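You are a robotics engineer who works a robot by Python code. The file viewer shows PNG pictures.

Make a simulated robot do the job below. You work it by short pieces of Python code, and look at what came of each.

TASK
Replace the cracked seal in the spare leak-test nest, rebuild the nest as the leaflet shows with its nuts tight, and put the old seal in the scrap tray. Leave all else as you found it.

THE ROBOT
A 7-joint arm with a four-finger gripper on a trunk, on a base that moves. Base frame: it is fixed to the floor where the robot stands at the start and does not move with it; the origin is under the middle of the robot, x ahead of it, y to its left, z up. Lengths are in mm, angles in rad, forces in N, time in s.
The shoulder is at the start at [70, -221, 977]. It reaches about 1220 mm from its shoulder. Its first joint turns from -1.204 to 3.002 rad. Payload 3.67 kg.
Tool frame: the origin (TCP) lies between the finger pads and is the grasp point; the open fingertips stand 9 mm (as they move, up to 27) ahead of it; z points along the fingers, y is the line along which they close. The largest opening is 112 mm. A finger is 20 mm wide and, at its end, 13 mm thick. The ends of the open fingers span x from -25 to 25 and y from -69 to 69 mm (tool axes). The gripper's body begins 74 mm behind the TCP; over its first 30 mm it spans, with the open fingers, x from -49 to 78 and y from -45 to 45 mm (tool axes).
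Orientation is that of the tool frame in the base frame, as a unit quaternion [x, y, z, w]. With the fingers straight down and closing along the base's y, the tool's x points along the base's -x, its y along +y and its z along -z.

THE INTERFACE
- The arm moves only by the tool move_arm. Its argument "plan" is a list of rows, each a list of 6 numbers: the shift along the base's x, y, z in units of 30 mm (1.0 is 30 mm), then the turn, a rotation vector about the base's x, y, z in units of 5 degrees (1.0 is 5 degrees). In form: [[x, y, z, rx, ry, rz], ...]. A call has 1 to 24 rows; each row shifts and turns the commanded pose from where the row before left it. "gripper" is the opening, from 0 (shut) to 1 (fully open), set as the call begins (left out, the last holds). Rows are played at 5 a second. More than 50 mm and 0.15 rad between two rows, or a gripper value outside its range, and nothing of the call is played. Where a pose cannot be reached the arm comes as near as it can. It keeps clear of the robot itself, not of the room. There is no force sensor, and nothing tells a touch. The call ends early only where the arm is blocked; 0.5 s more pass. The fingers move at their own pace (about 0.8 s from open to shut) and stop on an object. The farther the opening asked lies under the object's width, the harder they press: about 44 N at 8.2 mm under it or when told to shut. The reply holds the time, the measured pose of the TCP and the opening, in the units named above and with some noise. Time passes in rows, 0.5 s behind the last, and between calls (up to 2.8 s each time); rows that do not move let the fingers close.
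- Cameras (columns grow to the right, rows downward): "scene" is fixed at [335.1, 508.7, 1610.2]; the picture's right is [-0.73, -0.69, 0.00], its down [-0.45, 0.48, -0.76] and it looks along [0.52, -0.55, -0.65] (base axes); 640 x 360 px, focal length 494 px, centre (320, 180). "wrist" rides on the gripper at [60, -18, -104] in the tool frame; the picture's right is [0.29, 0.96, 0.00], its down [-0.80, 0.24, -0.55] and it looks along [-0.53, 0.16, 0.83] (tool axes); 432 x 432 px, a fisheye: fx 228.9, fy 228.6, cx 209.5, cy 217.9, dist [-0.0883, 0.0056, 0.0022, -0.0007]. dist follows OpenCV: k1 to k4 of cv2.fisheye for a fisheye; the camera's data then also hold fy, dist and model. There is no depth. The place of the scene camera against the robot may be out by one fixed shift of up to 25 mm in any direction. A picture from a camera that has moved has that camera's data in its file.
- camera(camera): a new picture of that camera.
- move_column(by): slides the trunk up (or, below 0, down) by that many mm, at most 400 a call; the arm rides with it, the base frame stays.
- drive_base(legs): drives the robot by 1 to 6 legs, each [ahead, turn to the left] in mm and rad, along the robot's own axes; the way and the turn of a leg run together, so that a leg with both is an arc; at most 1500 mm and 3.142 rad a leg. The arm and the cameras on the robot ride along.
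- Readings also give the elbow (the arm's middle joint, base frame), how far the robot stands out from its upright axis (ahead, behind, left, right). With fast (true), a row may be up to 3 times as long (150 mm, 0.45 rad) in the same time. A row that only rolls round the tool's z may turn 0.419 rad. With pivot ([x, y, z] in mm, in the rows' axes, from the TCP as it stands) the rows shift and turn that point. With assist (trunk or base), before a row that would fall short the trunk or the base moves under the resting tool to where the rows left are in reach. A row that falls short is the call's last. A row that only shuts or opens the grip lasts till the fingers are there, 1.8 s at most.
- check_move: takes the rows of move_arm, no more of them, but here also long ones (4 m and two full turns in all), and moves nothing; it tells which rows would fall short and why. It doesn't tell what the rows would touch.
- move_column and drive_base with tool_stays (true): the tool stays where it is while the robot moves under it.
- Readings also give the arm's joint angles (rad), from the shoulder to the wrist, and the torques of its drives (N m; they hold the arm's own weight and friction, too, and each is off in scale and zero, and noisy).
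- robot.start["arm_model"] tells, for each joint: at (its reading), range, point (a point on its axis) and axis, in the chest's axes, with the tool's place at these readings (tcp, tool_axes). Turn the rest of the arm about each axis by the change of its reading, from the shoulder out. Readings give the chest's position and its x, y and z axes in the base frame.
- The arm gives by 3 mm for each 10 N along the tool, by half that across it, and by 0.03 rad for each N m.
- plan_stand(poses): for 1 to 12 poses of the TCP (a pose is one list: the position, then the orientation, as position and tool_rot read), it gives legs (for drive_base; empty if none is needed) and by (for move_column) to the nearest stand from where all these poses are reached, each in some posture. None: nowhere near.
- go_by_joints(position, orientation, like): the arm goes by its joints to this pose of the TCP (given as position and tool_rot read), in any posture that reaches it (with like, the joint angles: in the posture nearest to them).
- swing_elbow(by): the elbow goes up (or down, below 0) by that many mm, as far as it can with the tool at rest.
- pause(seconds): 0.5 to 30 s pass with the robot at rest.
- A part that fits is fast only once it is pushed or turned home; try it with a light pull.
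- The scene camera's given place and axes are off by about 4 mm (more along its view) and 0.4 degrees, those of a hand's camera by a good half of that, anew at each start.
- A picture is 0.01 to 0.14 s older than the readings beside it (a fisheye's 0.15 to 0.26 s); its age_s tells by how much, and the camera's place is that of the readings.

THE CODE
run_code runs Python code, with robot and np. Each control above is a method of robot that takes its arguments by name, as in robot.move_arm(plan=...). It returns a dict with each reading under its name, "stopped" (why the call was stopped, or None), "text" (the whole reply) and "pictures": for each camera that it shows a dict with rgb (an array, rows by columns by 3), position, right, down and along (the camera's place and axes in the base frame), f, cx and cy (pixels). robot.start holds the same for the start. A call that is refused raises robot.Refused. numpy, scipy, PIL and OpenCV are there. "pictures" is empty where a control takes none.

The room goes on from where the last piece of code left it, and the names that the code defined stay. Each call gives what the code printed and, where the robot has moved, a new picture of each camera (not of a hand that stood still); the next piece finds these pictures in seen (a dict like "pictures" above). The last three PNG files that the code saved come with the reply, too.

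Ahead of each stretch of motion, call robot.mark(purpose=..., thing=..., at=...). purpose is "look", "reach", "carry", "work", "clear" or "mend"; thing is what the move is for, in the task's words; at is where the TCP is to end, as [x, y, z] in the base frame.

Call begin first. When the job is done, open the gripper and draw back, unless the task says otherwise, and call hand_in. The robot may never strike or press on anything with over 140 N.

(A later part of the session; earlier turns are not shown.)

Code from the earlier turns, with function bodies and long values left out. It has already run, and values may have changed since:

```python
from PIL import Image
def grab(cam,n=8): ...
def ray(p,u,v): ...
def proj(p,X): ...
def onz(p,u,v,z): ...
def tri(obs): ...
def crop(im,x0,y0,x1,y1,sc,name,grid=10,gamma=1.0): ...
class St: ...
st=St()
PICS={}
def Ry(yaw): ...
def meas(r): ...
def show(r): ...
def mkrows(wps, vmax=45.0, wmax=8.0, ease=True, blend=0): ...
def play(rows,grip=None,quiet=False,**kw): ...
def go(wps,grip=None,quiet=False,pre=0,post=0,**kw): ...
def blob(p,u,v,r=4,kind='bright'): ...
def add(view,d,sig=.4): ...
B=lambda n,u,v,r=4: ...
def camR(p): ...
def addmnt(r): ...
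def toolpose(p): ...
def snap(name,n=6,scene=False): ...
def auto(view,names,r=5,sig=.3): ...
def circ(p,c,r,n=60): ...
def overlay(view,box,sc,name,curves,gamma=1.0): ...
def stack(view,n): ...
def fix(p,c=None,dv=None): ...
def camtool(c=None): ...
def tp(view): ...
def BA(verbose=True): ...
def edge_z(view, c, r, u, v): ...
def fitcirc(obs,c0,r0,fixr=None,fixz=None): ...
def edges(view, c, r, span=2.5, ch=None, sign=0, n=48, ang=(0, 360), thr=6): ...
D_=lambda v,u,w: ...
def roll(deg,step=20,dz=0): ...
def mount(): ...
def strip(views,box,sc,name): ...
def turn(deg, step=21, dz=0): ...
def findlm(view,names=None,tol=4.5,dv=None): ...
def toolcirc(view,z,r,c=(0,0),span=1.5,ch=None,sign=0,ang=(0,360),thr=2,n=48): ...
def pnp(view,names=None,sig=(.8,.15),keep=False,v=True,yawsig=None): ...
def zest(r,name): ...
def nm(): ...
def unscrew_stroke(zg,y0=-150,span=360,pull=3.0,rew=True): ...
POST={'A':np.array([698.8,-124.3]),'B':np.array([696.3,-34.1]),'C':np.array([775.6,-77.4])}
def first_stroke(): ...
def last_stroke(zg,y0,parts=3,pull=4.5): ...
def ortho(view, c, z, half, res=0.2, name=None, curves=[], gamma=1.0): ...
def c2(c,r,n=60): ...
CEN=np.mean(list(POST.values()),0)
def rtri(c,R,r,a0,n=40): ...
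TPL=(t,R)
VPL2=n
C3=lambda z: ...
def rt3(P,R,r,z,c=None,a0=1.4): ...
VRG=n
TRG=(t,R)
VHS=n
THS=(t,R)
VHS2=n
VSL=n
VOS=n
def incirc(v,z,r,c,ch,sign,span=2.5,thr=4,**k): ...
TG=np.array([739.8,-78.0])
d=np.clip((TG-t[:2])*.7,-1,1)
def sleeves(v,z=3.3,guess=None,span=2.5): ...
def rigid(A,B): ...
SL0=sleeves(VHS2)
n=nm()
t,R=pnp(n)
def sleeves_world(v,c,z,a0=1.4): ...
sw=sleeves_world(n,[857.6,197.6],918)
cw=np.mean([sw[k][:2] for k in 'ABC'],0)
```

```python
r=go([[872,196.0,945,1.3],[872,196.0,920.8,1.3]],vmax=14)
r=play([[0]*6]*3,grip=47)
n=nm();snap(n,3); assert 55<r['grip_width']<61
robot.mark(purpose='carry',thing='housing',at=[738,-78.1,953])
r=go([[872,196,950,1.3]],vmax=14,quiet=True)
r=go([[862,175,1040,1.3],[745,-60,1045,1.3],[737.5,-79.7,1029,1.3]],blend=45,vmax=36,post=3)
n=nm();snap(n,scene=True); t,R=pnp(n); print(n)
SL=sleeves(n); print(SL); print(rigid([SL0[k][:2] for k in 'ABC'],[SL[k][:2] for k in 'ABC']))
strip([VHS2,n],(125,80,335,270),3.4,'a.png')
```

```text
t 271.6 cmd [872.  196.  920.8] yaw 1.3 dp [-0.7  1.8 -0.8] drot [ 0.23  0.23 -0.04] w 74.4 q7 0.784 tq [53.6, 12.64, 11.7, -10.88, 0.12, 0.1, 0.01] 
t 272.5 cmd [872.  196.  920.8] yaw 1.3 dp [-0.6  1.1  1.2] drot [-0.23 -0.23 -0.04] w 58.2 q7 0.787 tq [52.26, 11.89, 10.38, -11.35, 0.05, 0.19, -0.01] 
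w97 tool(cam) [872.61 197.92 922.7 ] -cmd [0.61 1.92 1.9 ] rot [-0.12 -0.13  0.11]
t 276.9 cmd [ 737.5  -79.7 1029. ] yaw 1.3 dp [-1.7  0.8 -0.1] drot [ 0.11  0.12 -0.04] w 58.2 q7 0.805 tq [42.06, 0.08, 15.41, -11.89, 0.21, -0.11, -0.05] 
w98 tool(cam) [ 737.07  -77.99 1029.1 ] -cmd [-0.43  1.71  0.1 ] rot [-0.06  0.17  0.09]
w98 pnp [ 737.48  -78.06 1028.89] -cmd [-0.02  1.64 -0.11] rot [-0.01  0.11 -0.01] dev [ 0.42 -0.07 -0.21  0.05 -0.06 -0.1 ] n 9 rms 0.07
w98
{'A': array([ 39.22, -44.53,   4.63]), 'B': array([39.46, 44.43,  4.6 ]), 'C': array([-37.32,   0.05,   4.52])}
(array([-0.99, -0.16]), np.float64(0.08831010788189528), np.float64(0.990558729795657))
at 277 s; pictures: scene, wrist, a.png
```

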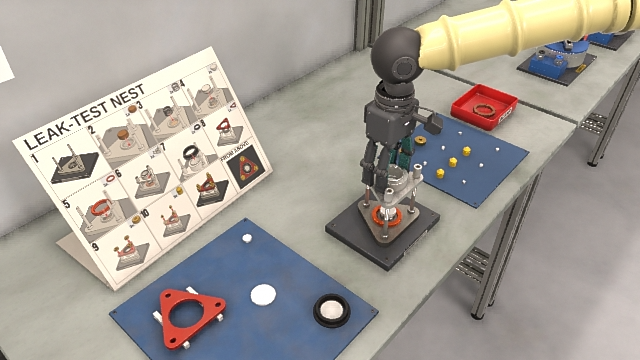

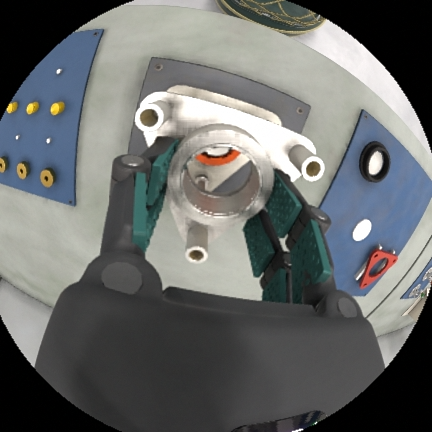

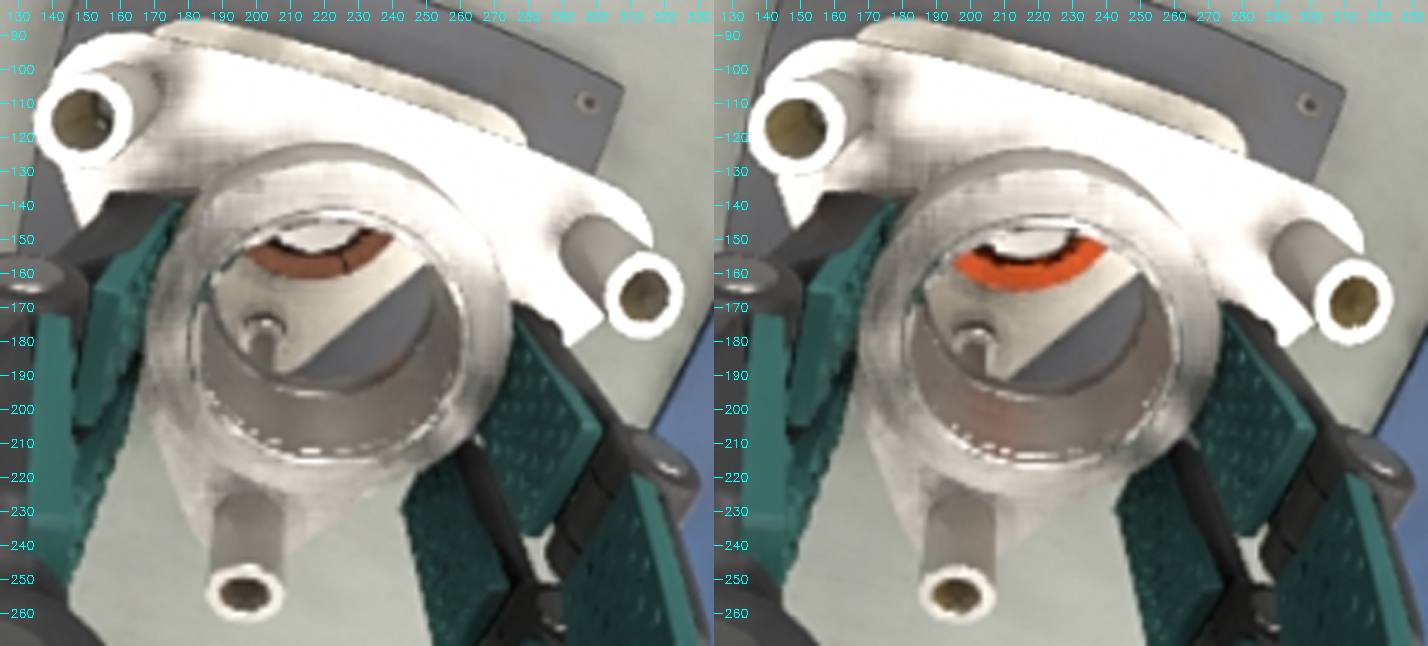

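```python
r=go([[736.5,-79.8,1025,1.3],[736.5,-79.8,1015,1.3]],vmax=3.5,post=1)
n=nm();snap(n,3); t,R=pnp(n); print(n)
print(rigid([SL[k][:2] for k in 'ABC'],[sleeves(n)[k][:2] for k in 'ABC']))
crop(PICS[n],125,80,335,270,5,'a.png')
```

```text
t 278.3 cmd [ 736.5  -79.8 1015. ] yaw 1.3 dp [-1.   1.1  0.1] drot [ 0.11  0.12 -0.04] w 58.2 q7 0.81 tq [43.75, -0.6, 15.44, -10.97, 0.12, -0.02, 0.05] 
w99 tool(cam) [ 737.39  -79.37 1014.94] -cmd [ 0.89  0.43 -0.06] rot [-0.08  0.13 -0.04]
w99 pnp [ 737.38  -78.24 1016.13] -cmd [0.88 1.56 1.13] rot [ 0.03  0.18 -0.01] dev [-0.01  1.14  1.2   0.11  0.06  0.03] n 8 rms 0.09
w99
(array([ 0.01, -0.  ]), np.float64(0.005811595510985393), np.float64(1.0000340526031744))
at 278 s; pictures: scene, wrist, a.png
```

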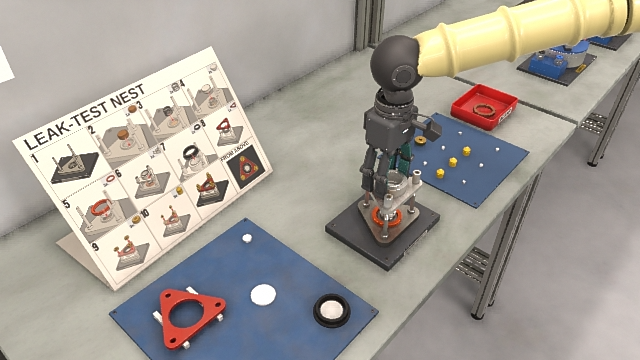

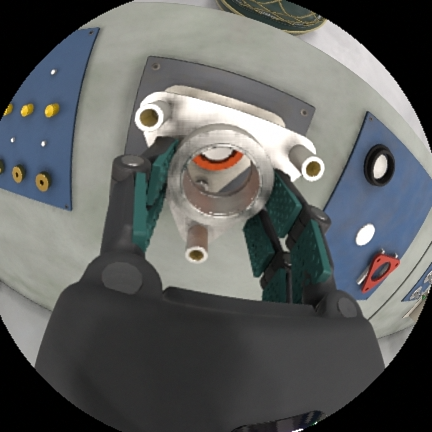

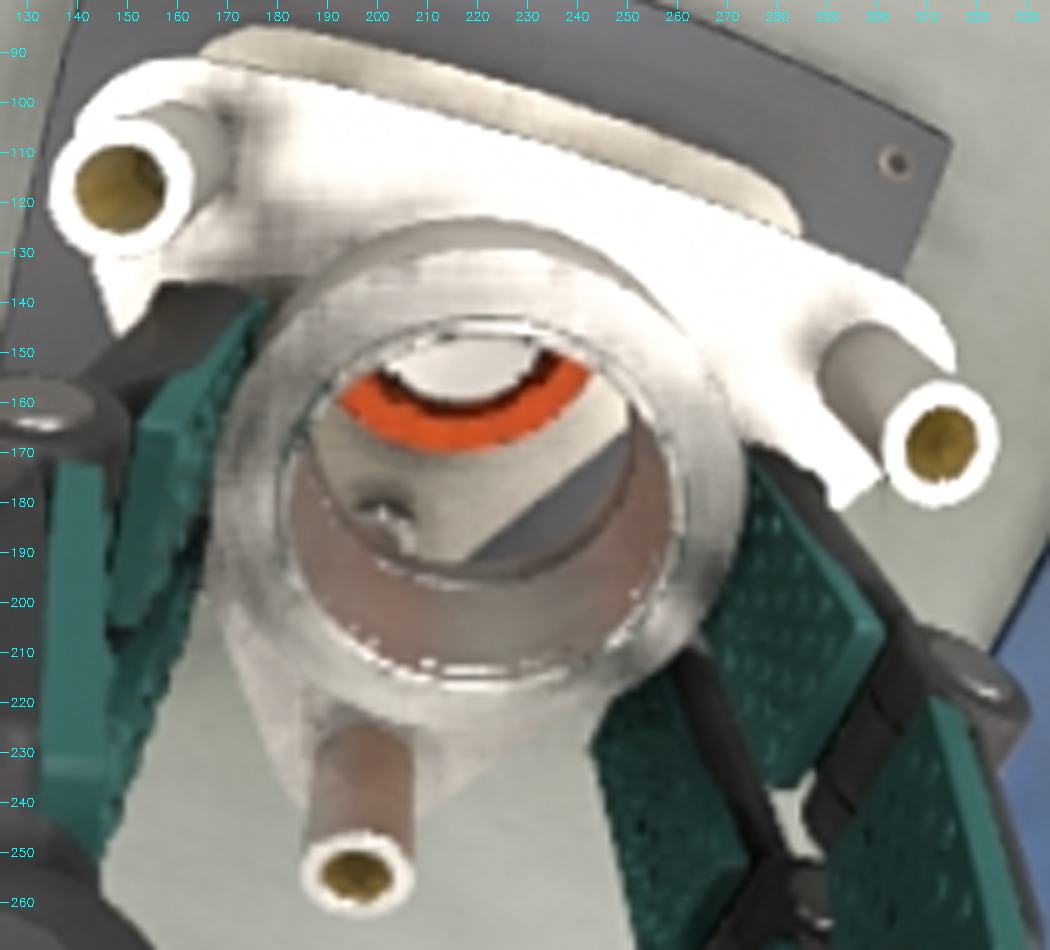

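```python
r=go([736.0,-79.7,962,1.3],vmax=9)
assert r['position'][2]<965.5
robot.mark(purpose='work',thing='housing',at=[736.6,-78.2,953.8])
r=go([736.0,-79.7,949.8,1.3],vmax=3.5,post=1)
n=nm();snap(n,scene=True); t,R=pnp(n); print(n)
print(rigid([SL[k][:2] for k in 'ABC'],[sleeves(n)[k][:2] for k in 'ABC']))
strip([VHS,n],(110,80,350,290),3,'a.png'); strip(['S'+VHS,'S'+n],(352,175,425,250),9,'b.png')
```

```text
t 280.2 cmd [736.  -79.7 962. ] yaw 1.3 dp [-0.3  1.   0.8] drot [ 0.23  0.23 -0.04] w 58.2 q7 0.834 tq [42.09, -0.89, 14.82, -11.49, -0.31, -0.34, -0.05] 
t 281.5 cmd [736.  -79.7 949.8] yaw 1.3 dp [-1.3  0.6  4.9] drot [-0.    0.11 -0.04] w 58.2 q7 0.845 tq [37.18, -1.52, 12.2, -7.61, 0.03, 0.12, -0.02] 
w100 tool(cam) [736.79 -78.47 953.96] -cmd [0.79 1.23 4.16] rot [-0.02  0.13 -0.06]
w100 pnp [735.96 -78.76 953.28] -cmd [-0.04  0.94  3.48] rot [-0.07  0.07  0.02] dev [-0.82 -0.29 -0.68 -0.05 -0.06  0.07] n 4 rms 0.14
w100
(array([-0.25,  0.01]), np.float64(0.07920953056460014), np.float64(1.0043040700523678))
at 282 s; pictures: scene, wrist, a.png, b.png
```

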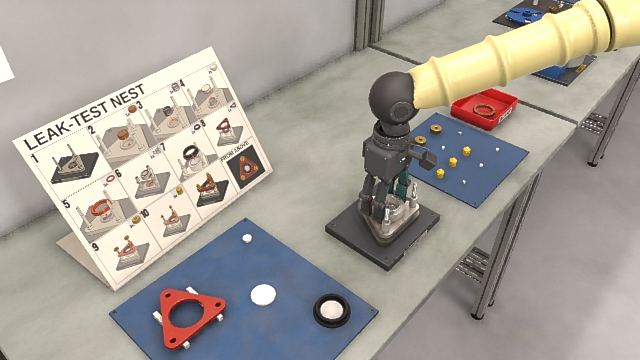

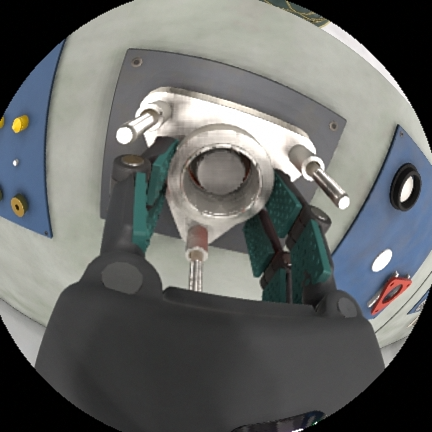

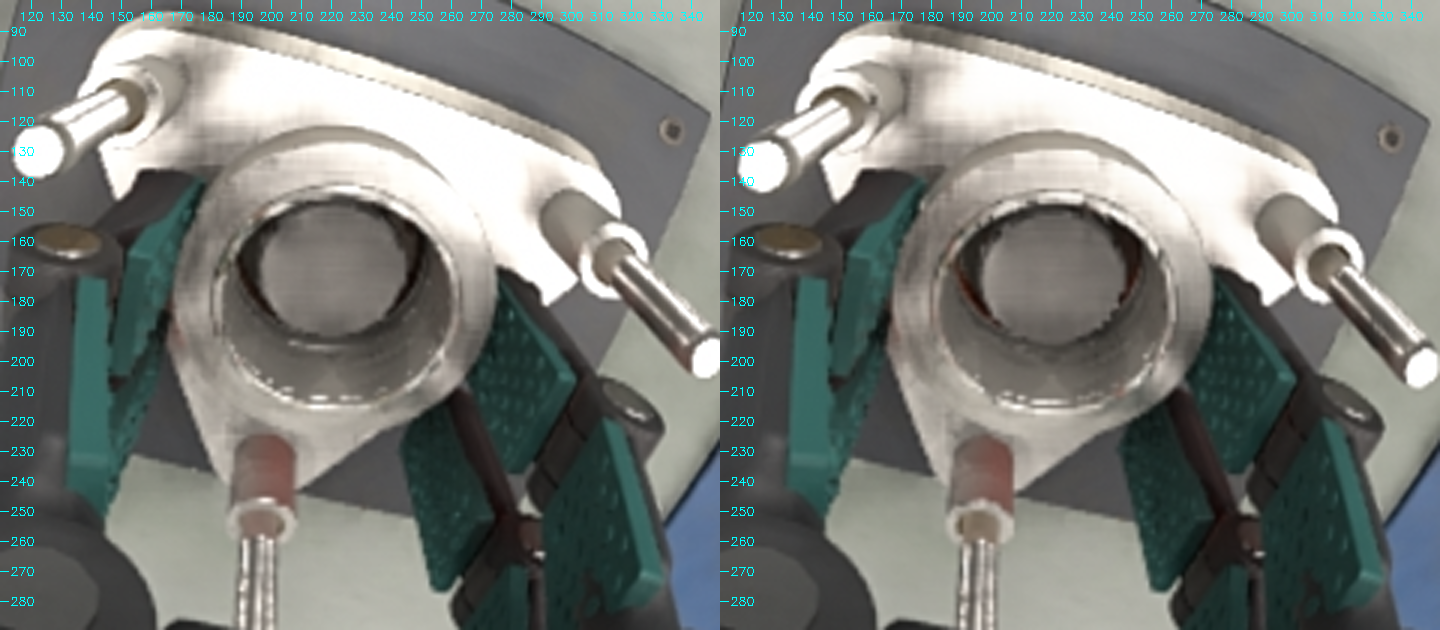

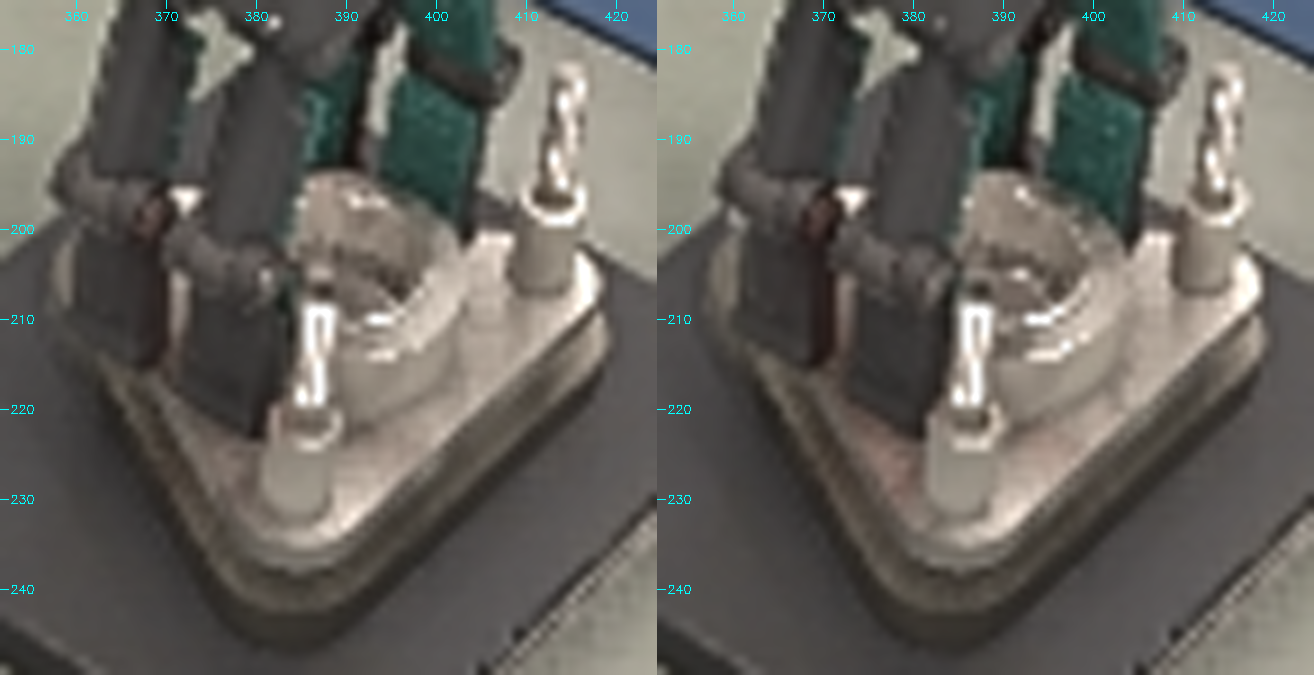

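```python
robot.mark(purpose='clear',thing='housing',at=[736.6,-78.2,1020])
r=play([[0,0,3/30,0,0,0],[0]*6]+mkrows([[st.p[0],st.p[1],st.p[2]+62,1.3]],vmax=24),grip=73)
n=nm();snap(n,3,scene=True); VHS3=n
robot.mark(purpose='reach',thing='black ring',at=[680.6,146.9,916.4])
r=go([[730,-55,1030,1.3],[685,125,1020,1.3],[681,145,945,1.3]],blend=45,vmax=42,post=2)
n=nm();snap(n); t,R=pnp(n); print(n)
c0=np.array([666.8,147.2,889.5])
x,e=fitcirc([(n,edges(n,c0,31.5,3,sign=1,thr=6))],c0,31.5,fixz=889.5); print(x,e)
vv=VRG; x0,m=toolcirc(vv,TRG[0][2]-950,31.5,(13.9,.6),3,None,1,ang=(-75,75),thr=6); print('ref',x0,m)
ortho(n,c0,889.5,45,.12,'a.png',[c2(x,x[3])],gamma=.6)
strip(['Sw73','S'+VHS3],(352,175,425,250),9,'b.png')
```

```text
t 283.1 cmd [ 736.   -79.7 1014.8] yaw 1.3 dp [-1.2  0.3 -0.3] drot [-0.    0.11 -0.04] w 73.7 q7 0.813 tq [42.03, -0.9, 14.51, -10.36, 0.24, -0.13, -0.04] 
w101 tool(cam) [ 734.96  -78.89 1014.66] -cmd [-1.04  0.81 -0.14] rot [-0.12  0.19  0.  ]
t 285.3 cmd [681. 145. 945.] yaw 1.3 dp [-1.6  1.5  0.9] drot [-0.    0.11 -0.04] w 73.7 q7 1.061 tq [41.64, 12.25, 13.33, -10.8, 0.08, 0.04, 0.01] 
w102 tool(cam) [680.03 147.04 946.53] -cmd [-0.97  2.04  1.53] rot [-0.05  0.15  0.01]
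w102 pnp [679.62 147.4  947.01] -cmd [-1.38  2.4   2.01] rot [ 0.    0.11 -0.02] dev [-0.42  0.35  0.48  0.05 -0.04 -0.03] n 4 rms 0.12
w102
[666.54 146.46 889.5   32.05] 0.5547865224851148
ref [15.36 -0.39 31.37] 46
at 285 s; pictures: scene, wrist, a.png, b.png
```

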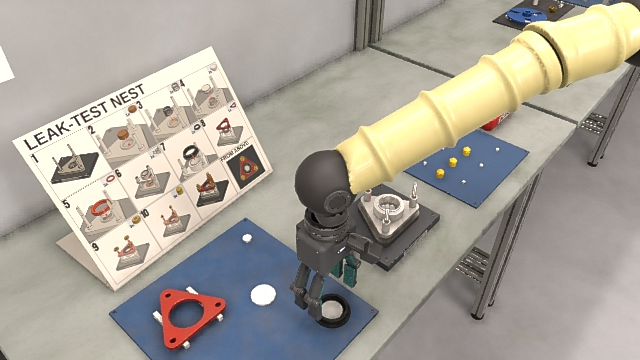

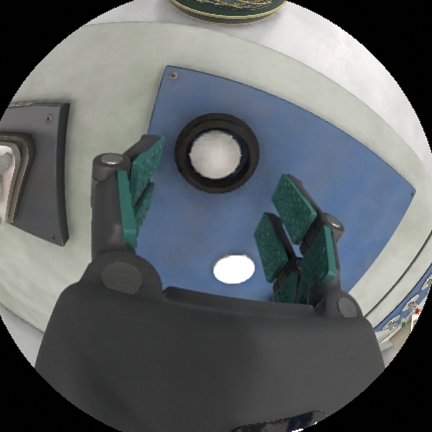

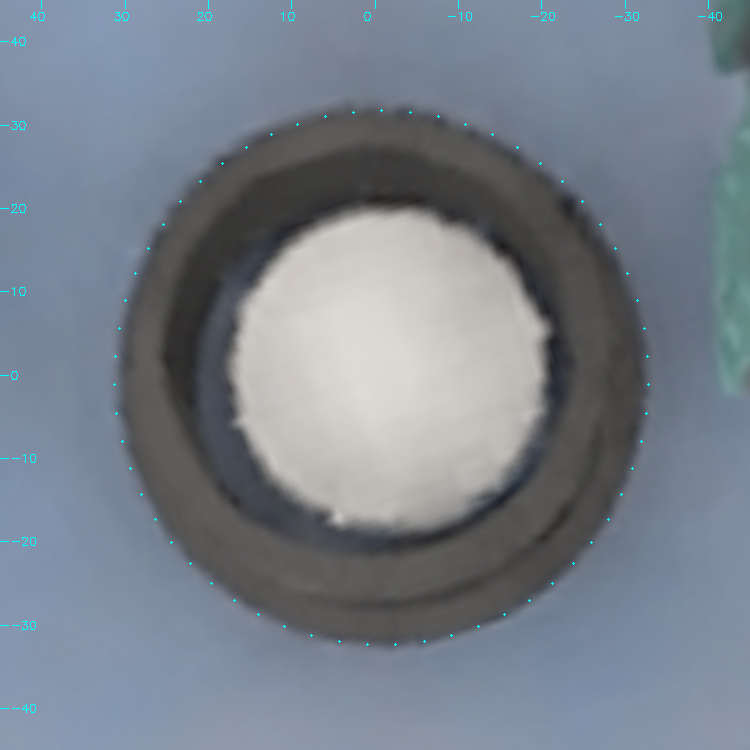

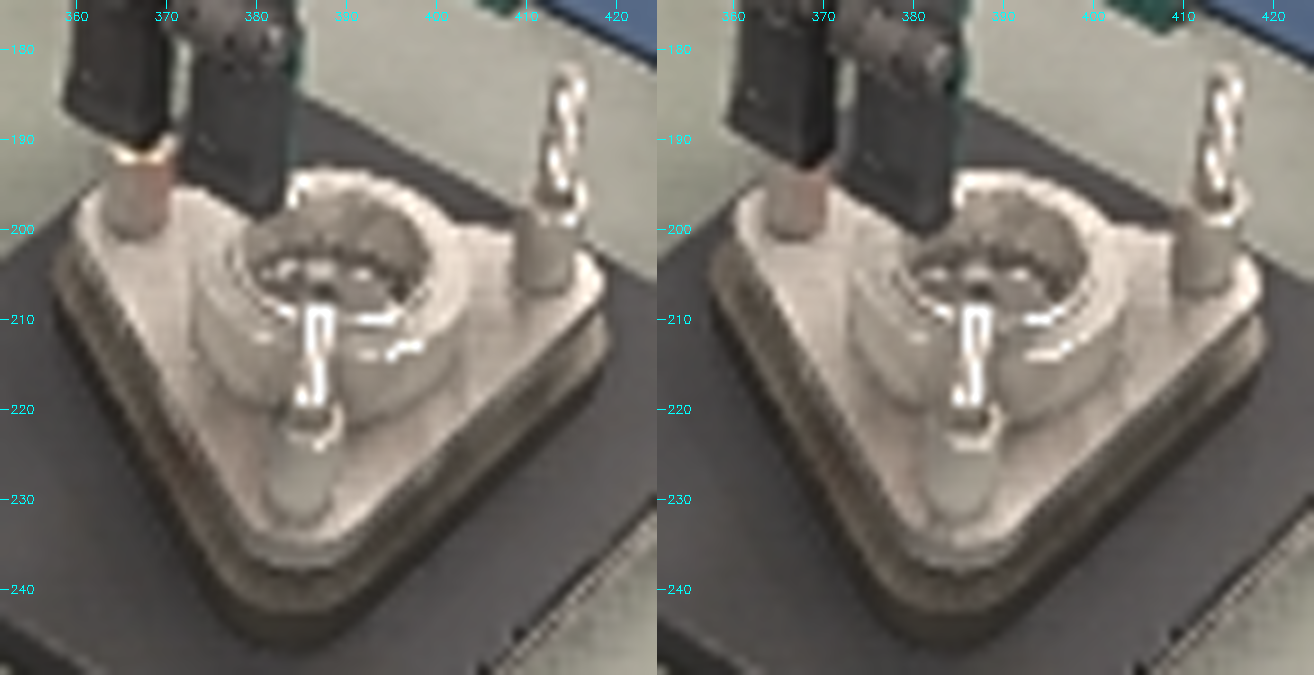

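```python
r=go([[681.5,144.6,930,1.3],[681.5,144.6,915.6,1.3]],vmax=11)
r=play([[0]*6]*3,grip=49)
n=nm();snap(n,3); pnp(n); assert 52<r['grip_width']<57
robot.mark(purpose='carry',thing='black ring',at=[737.3,-79,976])
r=go([[681.5,144.6,940,1.3]],vmax=13,quiet=True)
r=go([[686,125,1030,1.3],[733,-60,1038,1.3],[736.8,-80,1022,1.3],[736.8,-80,986,1.3]],blend=35,vmax=34,post=3)
n=nm();snap(n,scene=True); t,R=pnp(n); print(n)
def ringin(v):
    a,m=toolcirc(v,25.9,31.4,(15,-.3),3,None,1,ang=(-70,70),thr=6)
    b,m2=toolcirc(v,19.3,27.6,(14.5,0),3,None,1,ang=(120,240),thr=5)
    c_,m3=toolcirc(v,19.3,22.8,(14.5,0),2.5,None,-1,ang=(-70,70),thr=6)
    return a,b,c_
for v in [VRG,'w69','w70',n]: print(v,ringin(v))
strip([VRG,'w69',n],(160,105,280,225),4,'a.png')
```

```text
t 286.6 cmd [681.5 144.6 915.6] yaw 1.3 dp [-2.2  0.5  0.2] drot [-0.12  0.23 -0.04] w 73.7 q7 1.079 tq [42.34, 11.76, 12.91, -10.19, -0.01, 0.13, 0.08] 
t 287.5 cmd [681.5 144.6 915.6] yaw 1.3 dp [-1.8  0.4 -0.2] drot [-0.12  0.23 -0.04] w 54.1 q7 1.077 tq [42.4, 11.51, 12.7, -11.27, 0.02, 0.12, -0.01] 
w103 tool(cam) [681.08 144.46 915.78] -cmd [-0.42 -0.14  0.18] rot [-0.06  0.18 -0.04]
w103 pnp [680.48 145.8  915.77] -cmd [-1.02  1.2   0.17] rot [-0.05  0.04 -0.12] dev [-0.6   1.33 -0.01  0.01 -0.15 -0.07] n 2 rms 0.23
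t 291.4 cmd [736.8 -80.  986. ] yaw 1.3 dp [ 0.3  1.2 -0.7] drot [-0.    0.23 -0.04] w 54.1 q7 0.826 tq [41.5, -0.19, 15.05, -10.04, 0.23, -0.01, 0.03] 
w104 tool(cam) [738.96 -79.1  985.72] -cmd [ 2.16  0.9  -0.28] rot [-0.05  0.16 -0.13]
w104 pnp [737.91 -78.56 985.7 ] -cmd [ 1.11  1.44 -0.3 ] rot [-0.06  0.16 -0.03] dev [-1.05  0.54 -0.02 -0.01  0.    0.1 ] n 7 rms 0.09
w104
w68 (array([15.29, -0.46, 31.42]), array([13.97,  0.32, 28.57]), array([15.88, -0.9 , 20.92]))
w69 (array([15.66, -0.43, 31.15]), array([13.93,  0.32, 28.56]), array([16.33,  0.48, 20.62]))
w70 (array([15.67, -0.32, 31.21]), array([14.12,  0.27, 28.74]), array([15.48,  0.02, 21.28]))
w104 (array([15.27, -0.48, 31.03]), array([13.44,  0.34, 28.71]), array([14.31, -0.3 , 21.63]))
at 291 s; pictures: scene, wrist, a.png
```

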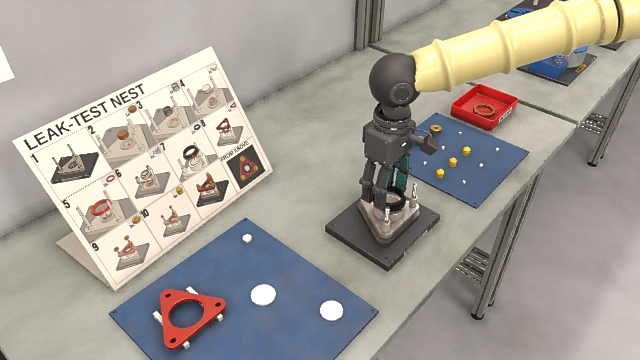

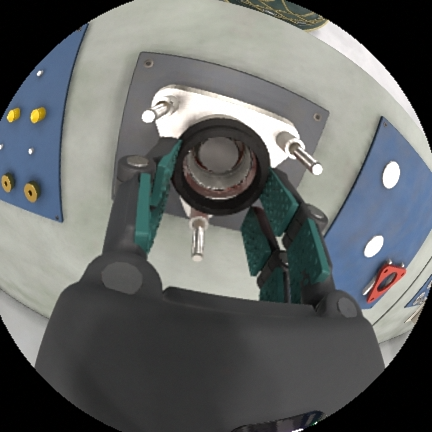

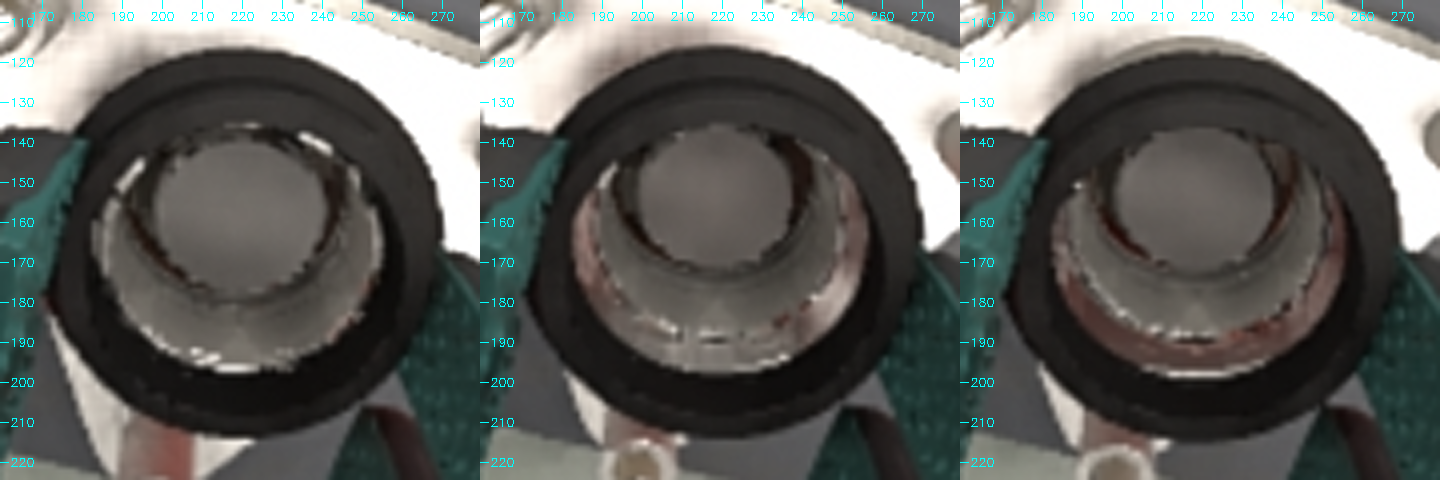

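```python
TG=np.array([736.5,-78.8])
r=go([[735.3,-80.2,983,1.3],[735.3,-80.2,981,1.3]],vmax=3,post=1)
n=nm();snap(n,3); t,R=pnp(n); print(TG-t[:2]); d=np.clip((TG-t[:2])*.8,-1,1)
robot.mark(purpose='work',thing='black ring',at=[*TG,975.5])
r=go([[st.p[0]+d[0],st.p[1]+d[1],979.5,1.3],[st.p[0]+d[0],st.p[1]+d[1],971.5,1.3]],vmax=3,post=1)
n=nm();snap(n,scene=True); t,R=pnp(n); print(n,TG-t[:2]); print(ringin(n))
strip([VRG,n],(140,95,300,245),4.5,'a.png'); strip(['S'+VRG,'S'+n],(352,175,425,250),9,'b.png')
```

```text
t 292.4 cmd [735.3 -80.2 981. ] yaw 1.3 dp [ 0.2 -0.3 -1.9] drot [-0.    0.23 -0.04] w 54.1 q7 0.829 tq [42.5, -0.15, 14.98, -10.16, 0.06, 0.14, 0.03] 
w105 tool(cam) [737.08 -78.27 979.71] -cmd [ 1.78  1.93 -1.29] rot [-0.01  0.17  0.03]
w105 pnp [735.29 -79.14 981.41] -cmd [-0.01  1.06  0.41] rot [-0.05  0.22 -0.03] dev [-1.79 -0.87  1.7  -0.04  0.04 -0.06] n 6 rms 0.11
[1.21 0.34]
t 293.6 cmd [736.27 -79.93 971.5 ] yaw 1.3 dp [-0.47  1.13  4.7 ] drot [ 0.11  0.12 -0.04] w 54.1 q7 0.831 tq [35.67, -1.58, 12.38, -7.94, 0.19, 0.1, -0.05] 
w106 tool(cam) [736.63 -78.58 976.6 ] -cmd [0.36 1.34 5.1 ] rot [ 0.05  0.11 -0.09]
w106 pnp [736.13 -78.96 975.84] -cmd [-0.14  0.97  4.34] rot [ 0.04  0.11 -0.05] dev [-0.5  -0.37 -0.75 -0.01 -0.    0.04] n 6 rms 0.14
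w106 [0.37 0.16]
(array([14.83, -0.4 , 31.31]), array([13.35,  0.36, 28.59]), array([15.04, -0.8 , 21.15]))
at 294 s; pictures: scene, wrist, a.png, b.png
```

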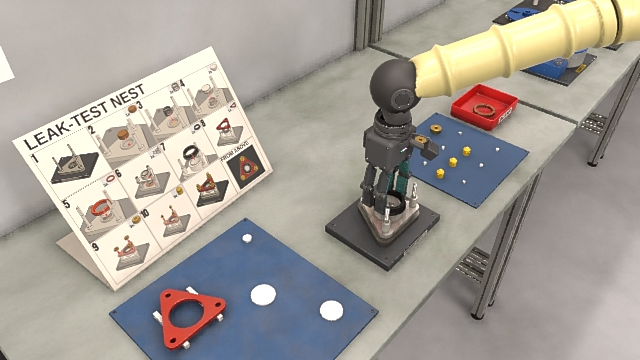

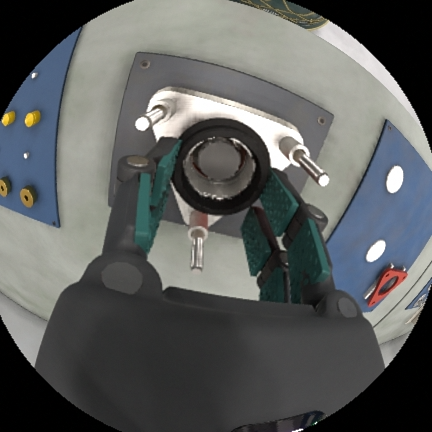

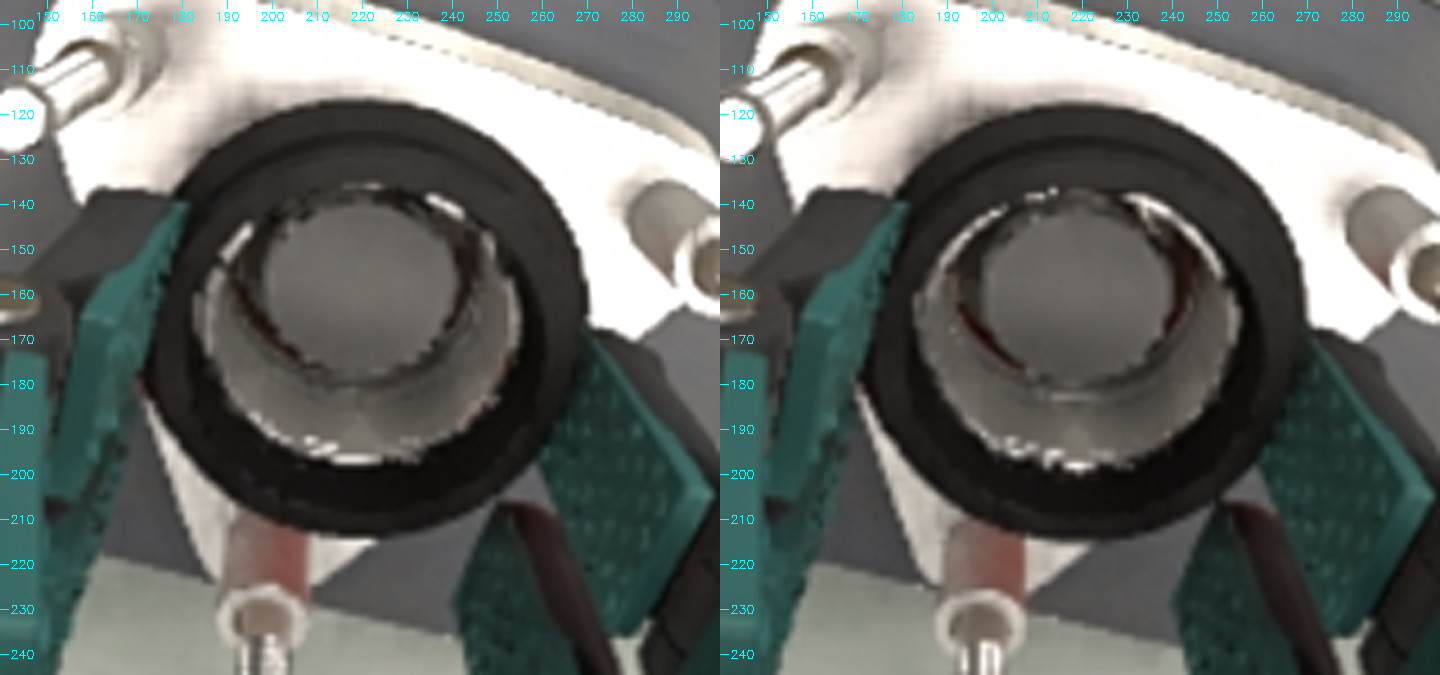

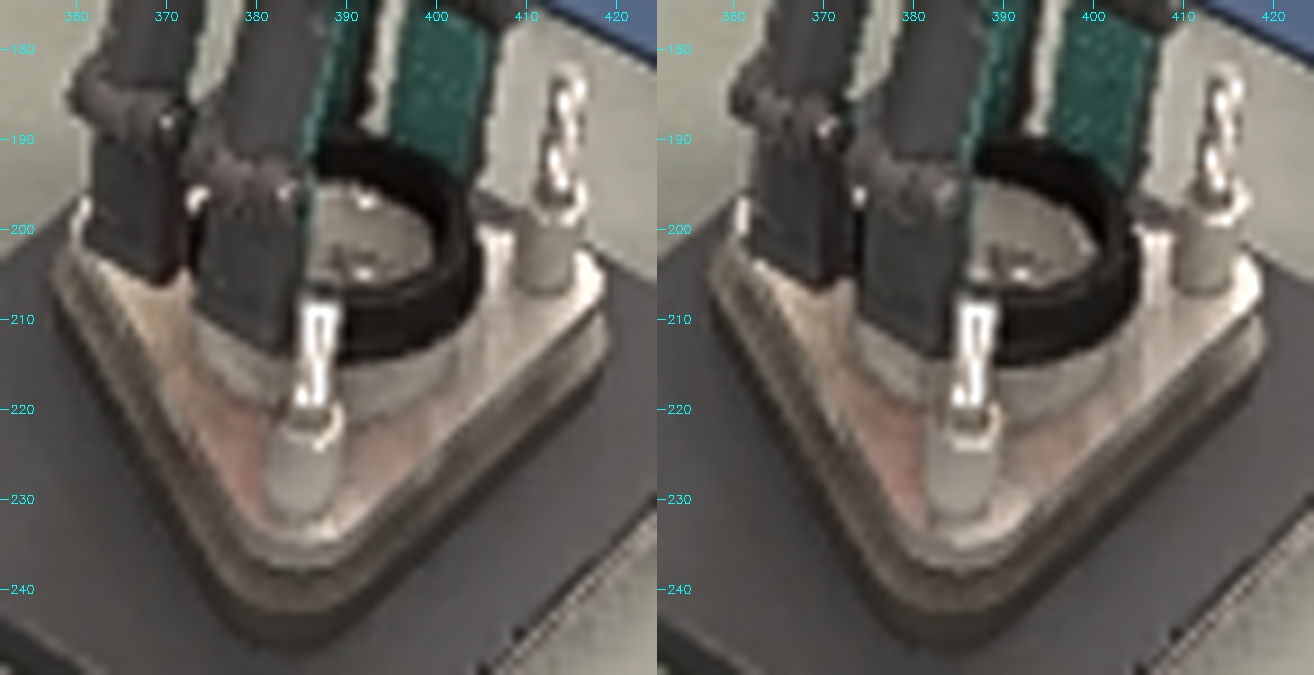

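```python
robot.mark(purpose='clear',thing='black ring',at=[736.3,-79,1020])
r=play([[0,0,3.5/30,0,0,0],[0]*6]+mkrows([[st.p[0],st.p[1],st.p[2]+42,1.3]],vmax=22),grip=72)
n=nm();snap(n,3,scene=True); VRG3=n
robot.mark(purpose='reach',thing='red clamp plate',at=[846.5,320,908])
r=go([[745,-50,1032,10],[835,290,1020,82],[845,318.5,940,91.7]],grip=112,blend=55,vmax=42,wmax=8.4,post=2)
print(r['joint angles'],r['elbow'])
n=nm();snap(n); t,R=pnp(n); print(n)
def holes_world(v,c,z,a0=1.4):
    out={}
    for k,a in zip('CBA',(0,120,240)):
        g=np.array(c[:2])+52.07*np.array([np.cos(np.radians(a+a0)),np.sin(np.radians(a+a0))])
        x,e=fitcirc([(v,edges(v,[*g,z],4.9,3,ch=(1,0,0),sign=1,thr=8))],[*g,z],4.9,fixz=z); x,e=fitcirc([(v,edges(v,[*x[:2],z],x[3],1.2,ch=(1,0,0),sign=1,thr=8))],[*x[:2],z],4.9,fixz=z); out[k]=x
    return out
hw=holes_world(n,[833.9,319.7],903.2,1.8); print(hw)
cw=np.mean([hw[k][:2] for k in 'ABC'],0); print(cw,rigid([POST[k] for k in 'ABC'],[hw[k][:2] for k in 'ABC']))
ortho(n,cw,903.2,80,.18,'a.png',[c2(hw[k],hw[k][3],20) for k in 'ABC']+[rtri(cw,52.07,12.4,1.8)])
strip(['Sw66','S'+VRG3],(352,175,425,250),9,'b.png')
```

```text
t 295.0 cmd [ 736.27  -79.93 1017.  ] yaw 1.3 dp [-0.37  1.03  1.1 ] drot [-0.    0.11  0.08] w 71.6 q7 0.808 tq [41.41, -1.49, 14.7, -10.9, 0.25, -0.13, 0.05] 
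w107 tool(cam) [ 736.58  -79.96 1016.43] -cmd [ 0.31 -0.03 -0.57] rot [ 0.02  0.07 -0.  ]
t 298.0 cmd [845.  318.5 940. ] yaw 91.7 dp [ 1.2  1.3 -0.6] drot [ 0.24 -0.08  0.24] w 111.5 q7 -0.691 tq [52.49, 13.72, 11.63, -8.28, -0.03, 0.06, -0.05] 
[1.962, -0.284, 1.176, 0.714, -0.948, -1.548, -0.691] [530.0, -45.2, 1149.0]
w108 tool(cam) [846.36 319.37 939.54] -cmd [ 1.36  0.87 -0.46] rot [ 0.06 -0.07  0.31]
w108 pnp [845.73 320.17 939.63] -cmd [ 0.73  1.67 -0.37] rot [ 0.08 -0.04  0.24] dev [-0.62  0.8   0.09  0.02  0.02 -0.07] n 1 rms 0.08
w108
{'C': array([884.39, 322.  , 903.2 ,   5.21]), 'B': array([805.1 , 364.63, 903.2 ,   4.75]), 'A': array([806.93, 274.99, 903.2 ,   5.29])}
[832.14 320.54] (array([108.57, 399.14]), np.float64(-0.06725263068139421), np.float64(0.9989321574449128))
at 298 s; pictures: scene, wrist, a.png, b.png
```

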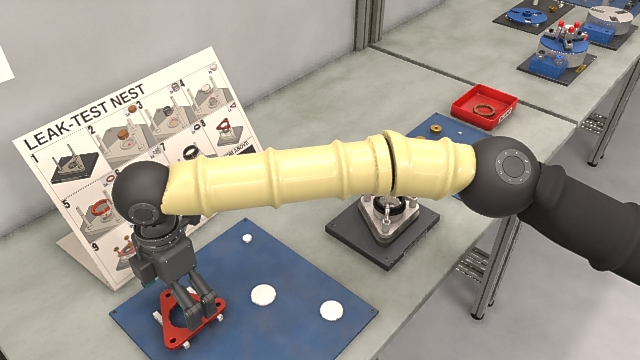

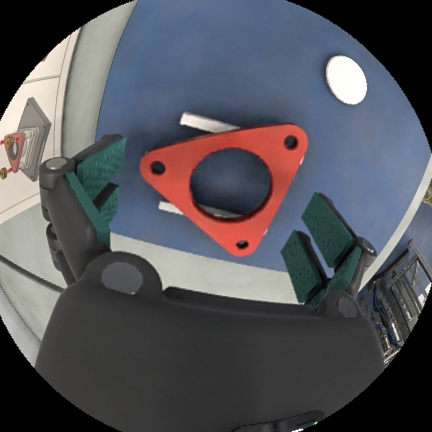

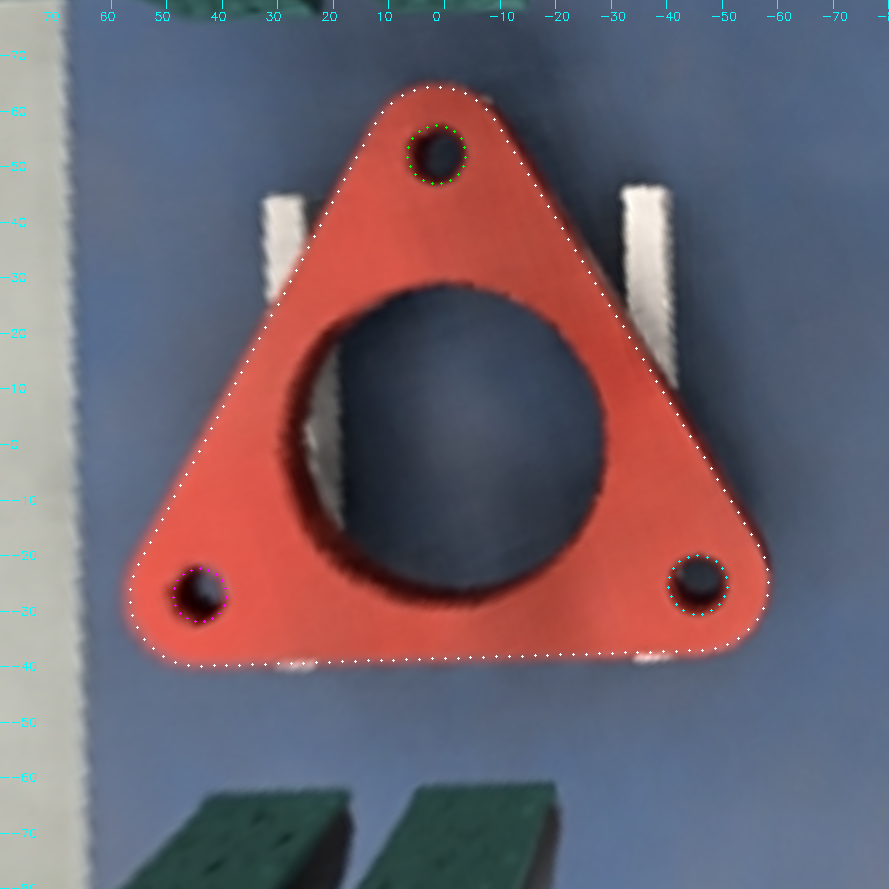

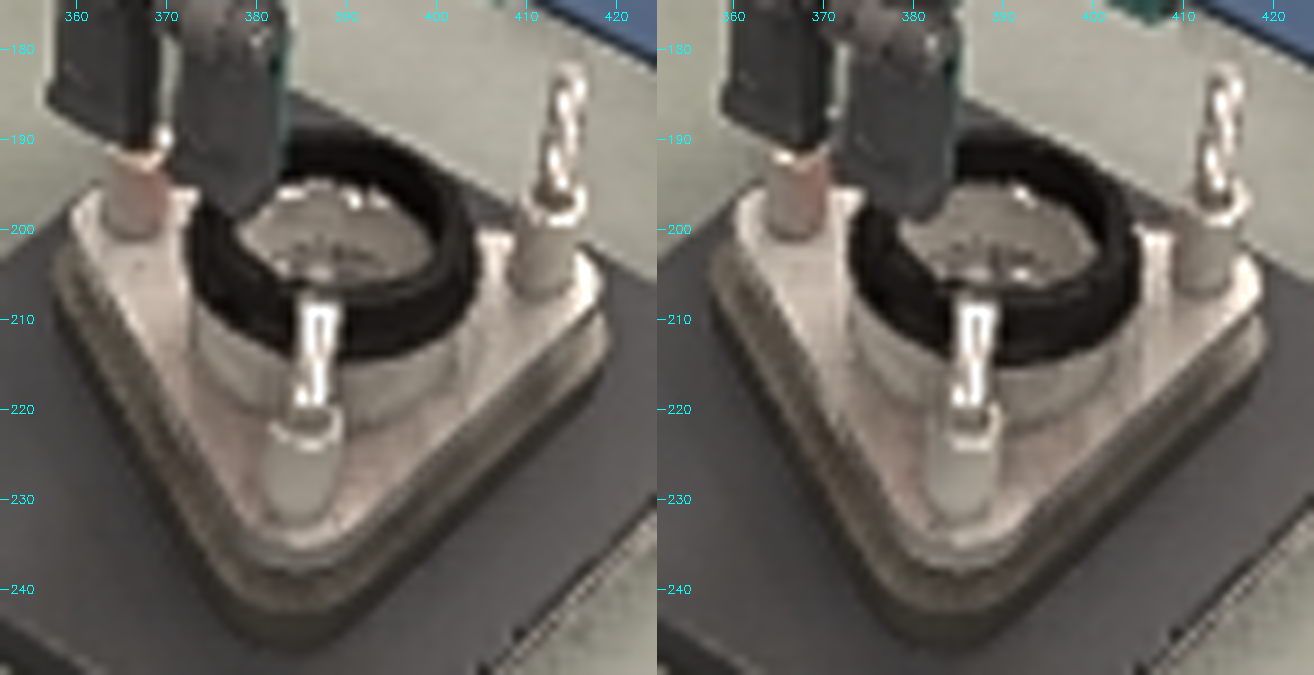

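```python
r=go([[844.5,319.2,925,91.5],[844.5,319.2,907.3,91.5]],vmax=11)
r=play([[0]*6]*3,grip=93)
n=nm();snap(n,3); assert 100<r['grip_width']<105
robot.mark(purpose='carry',thing='red clamp plate',at=[736,-78.4,962])
r=go([[844.5,319.2,930,91.5]],vmax=12,quiet=True)
r=go([[835,295,1015,91.5],[742,-55,1022,91.3],[735,-79.6,1005,91.3]],blend=45,vmax=38,post=3)
print(r['joint angles'],r['elbow'])
n=nm();snap(n,scene=True); t,R=pnp(n); print(n)
def holes(v,z=4.6):
    out={}
    for k in 'ABC':
        g=TPL[1].inv().apply(np.r_[POST[k],957.3]-TPL[0])[:2]
        x,m=toolcirc(v,z,5.1,g,2.5,(1,-1,0),1,thr=8); x,m=toolcirc(v,z,x[2],x[:2],1.2,(1,-1,0),1,thr=8); out[k]=x
    out['O']=toolcirc(v,z,29.1,TPL[1].inv().apply(np.r_[CEN,957.3]-TPL[0])[:2],2.5,(1,-1,0),1,thr=8)[0]
    return out
H0=holes(VPL2);H1=holes(n); print(H0,'\n',H1,'\n',{k:TPL[1].inv().apply(np.r_[POST[k],957.3]-TPL[0]) for k in 'ABC'}); print(rigid([H0[k][:2] for k in 'ABC'],[H1[k][:2] for k in 'ABC']))
strip([VPL2,n],(110,100,340,295),3.1,'a.png')
```

```text
t 299.3 cmd [844.5 319.2 907.3] yaw 91.5 dp [1.1 1.4 1.8] drot [ 0.24 -0.08 -0.04] w 111.5 q7 -0.665 tq [52.22, 13.53, 11.67, -8.63, 0.06, 0.0, 0.04] 
t 300.2 cmd [844.5 319.2 907.3] yaw 91.5 dp [1.  1.2 1.7] drot [ 0.24  0.08 -0.04] w 102.7 q7 -0.665 tq [51.63, 11.98, 11.49, -8.24, -0.1, -0.03, 0.04] 
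w109 tool(cam) [845.76 320.37 907.56] -cmd [1.26 1.17 0.26] rot [0.13 0.06 0.01]
t 304.8 cmd [ 735.   -79.6 1005. ] yaw 91.3 dp [-2.8  1.2  1. ] drot [ 0.08 -0.08  0.32] w 102.7 q7 -0.613 tq [43.88, -1.51, 18.77, -8.04, 0.25, 0.04, 0.02] 
[2.244, 0.539, 1.136, 1.677, -1.011, -1.475, -0.613] [441.7, -460.3, 1257.9]
w110 tool(cam) [ 735.06  -78.43 1006.08] -cmd [0.06 1.17 1.08] rot [0.02 0.19 0.17]
w110 pnp [ 734.59  -77.79 1005.9 ] -cmd [-0.41  1.81  0.9 ] rot [0.08 0.18 0.18] dev [-0.47  0.64 -0.18  0.06 -0.01  0.01] n 4 rms 0.18
w110
{'A': array([44.77, 38.39,  4.94]), 'B': array([-43.98,  37.56,   4.63]), 'C': array([  0.39, -38.99,   4.88]), 'O': array([ 0.31, 11.97, 28.5 ])} 
 {'A': array([44.76, 38.62,  4.84]), 'B': array([-44.8 ,  37.98,   4.67]), 'C': array([ -0.27, -39.27,   5.01]), 'O': array([-0.23, 12.25, 28.74])} 
 {'A': array([44.81, 38.65,  4.28]), 'B': array([-45.43,  38.55,   4.82]), 'C': array([  0.14, -39.47,   4.7 ])}
(array([-0.5 ,  0.12]), np.float64(-0.1563849407376138), np.float64(1.0085246951434752))
at 305 s; pictures: scene, wrist, a.png
```

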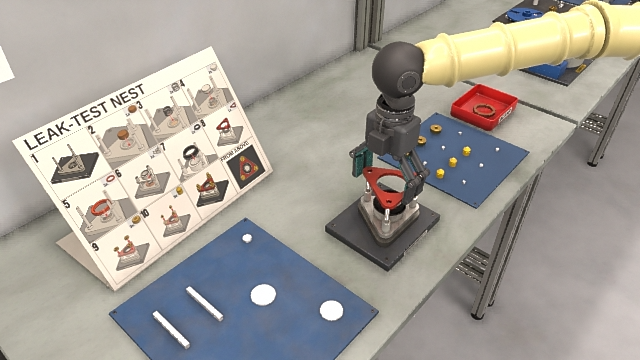

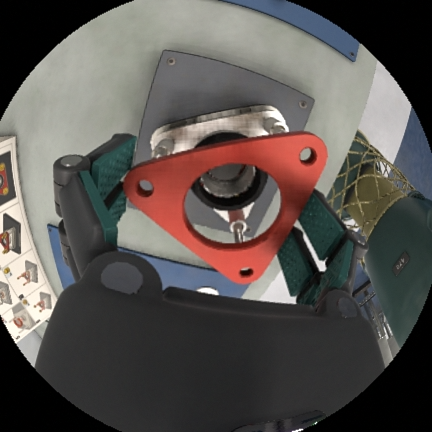

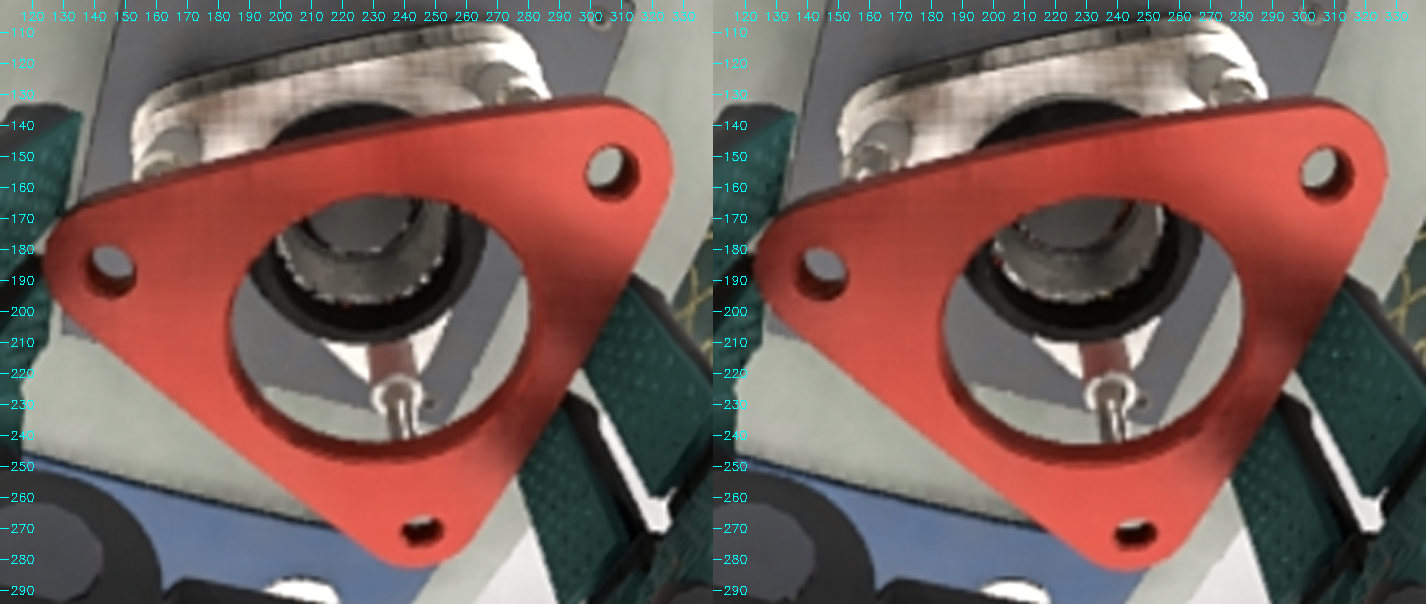

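```python
TG=np.array([735.7,-78.4])
r=go([[735.9,-80.1,1001,91.35],[735.9,-80.1,989,91.35]],vmax=3.5,post=1)
n=nm();snap(n,3); t,R=pnp(n); print(TG-t[:2])
crop(PICS[n],110,100,340,295,4.5,'a.png')
```

```text
t 306.6 cmd [735.9 -80.1 989. ] yaw 91.3 dp [-0.1 -0.7  0.2] drot [ 0.08 -0.08  0.27] w 102.7 q7 -0.613 tq [43.69, -0.25, 18.34, -7.5, -0.08, -0.19, 0.1] 
w111 tool(cam) [735.81 -80.1  989.39] -cmd [-0.09  0.    0.39] rot [0.06 0.07 0.28]
w111 pnp [735.86 -79.29 989.79] -cmd [-0.04  0.81  0.79] rot [0.03 0.04 0.3 ] dev [ 0.06  0.81  0.4  -0.03 -0.03  0.02] n 4 rms 0.22
[-0.16  0.89]
at 307 s; pictures: scene, wrist, a.png
```

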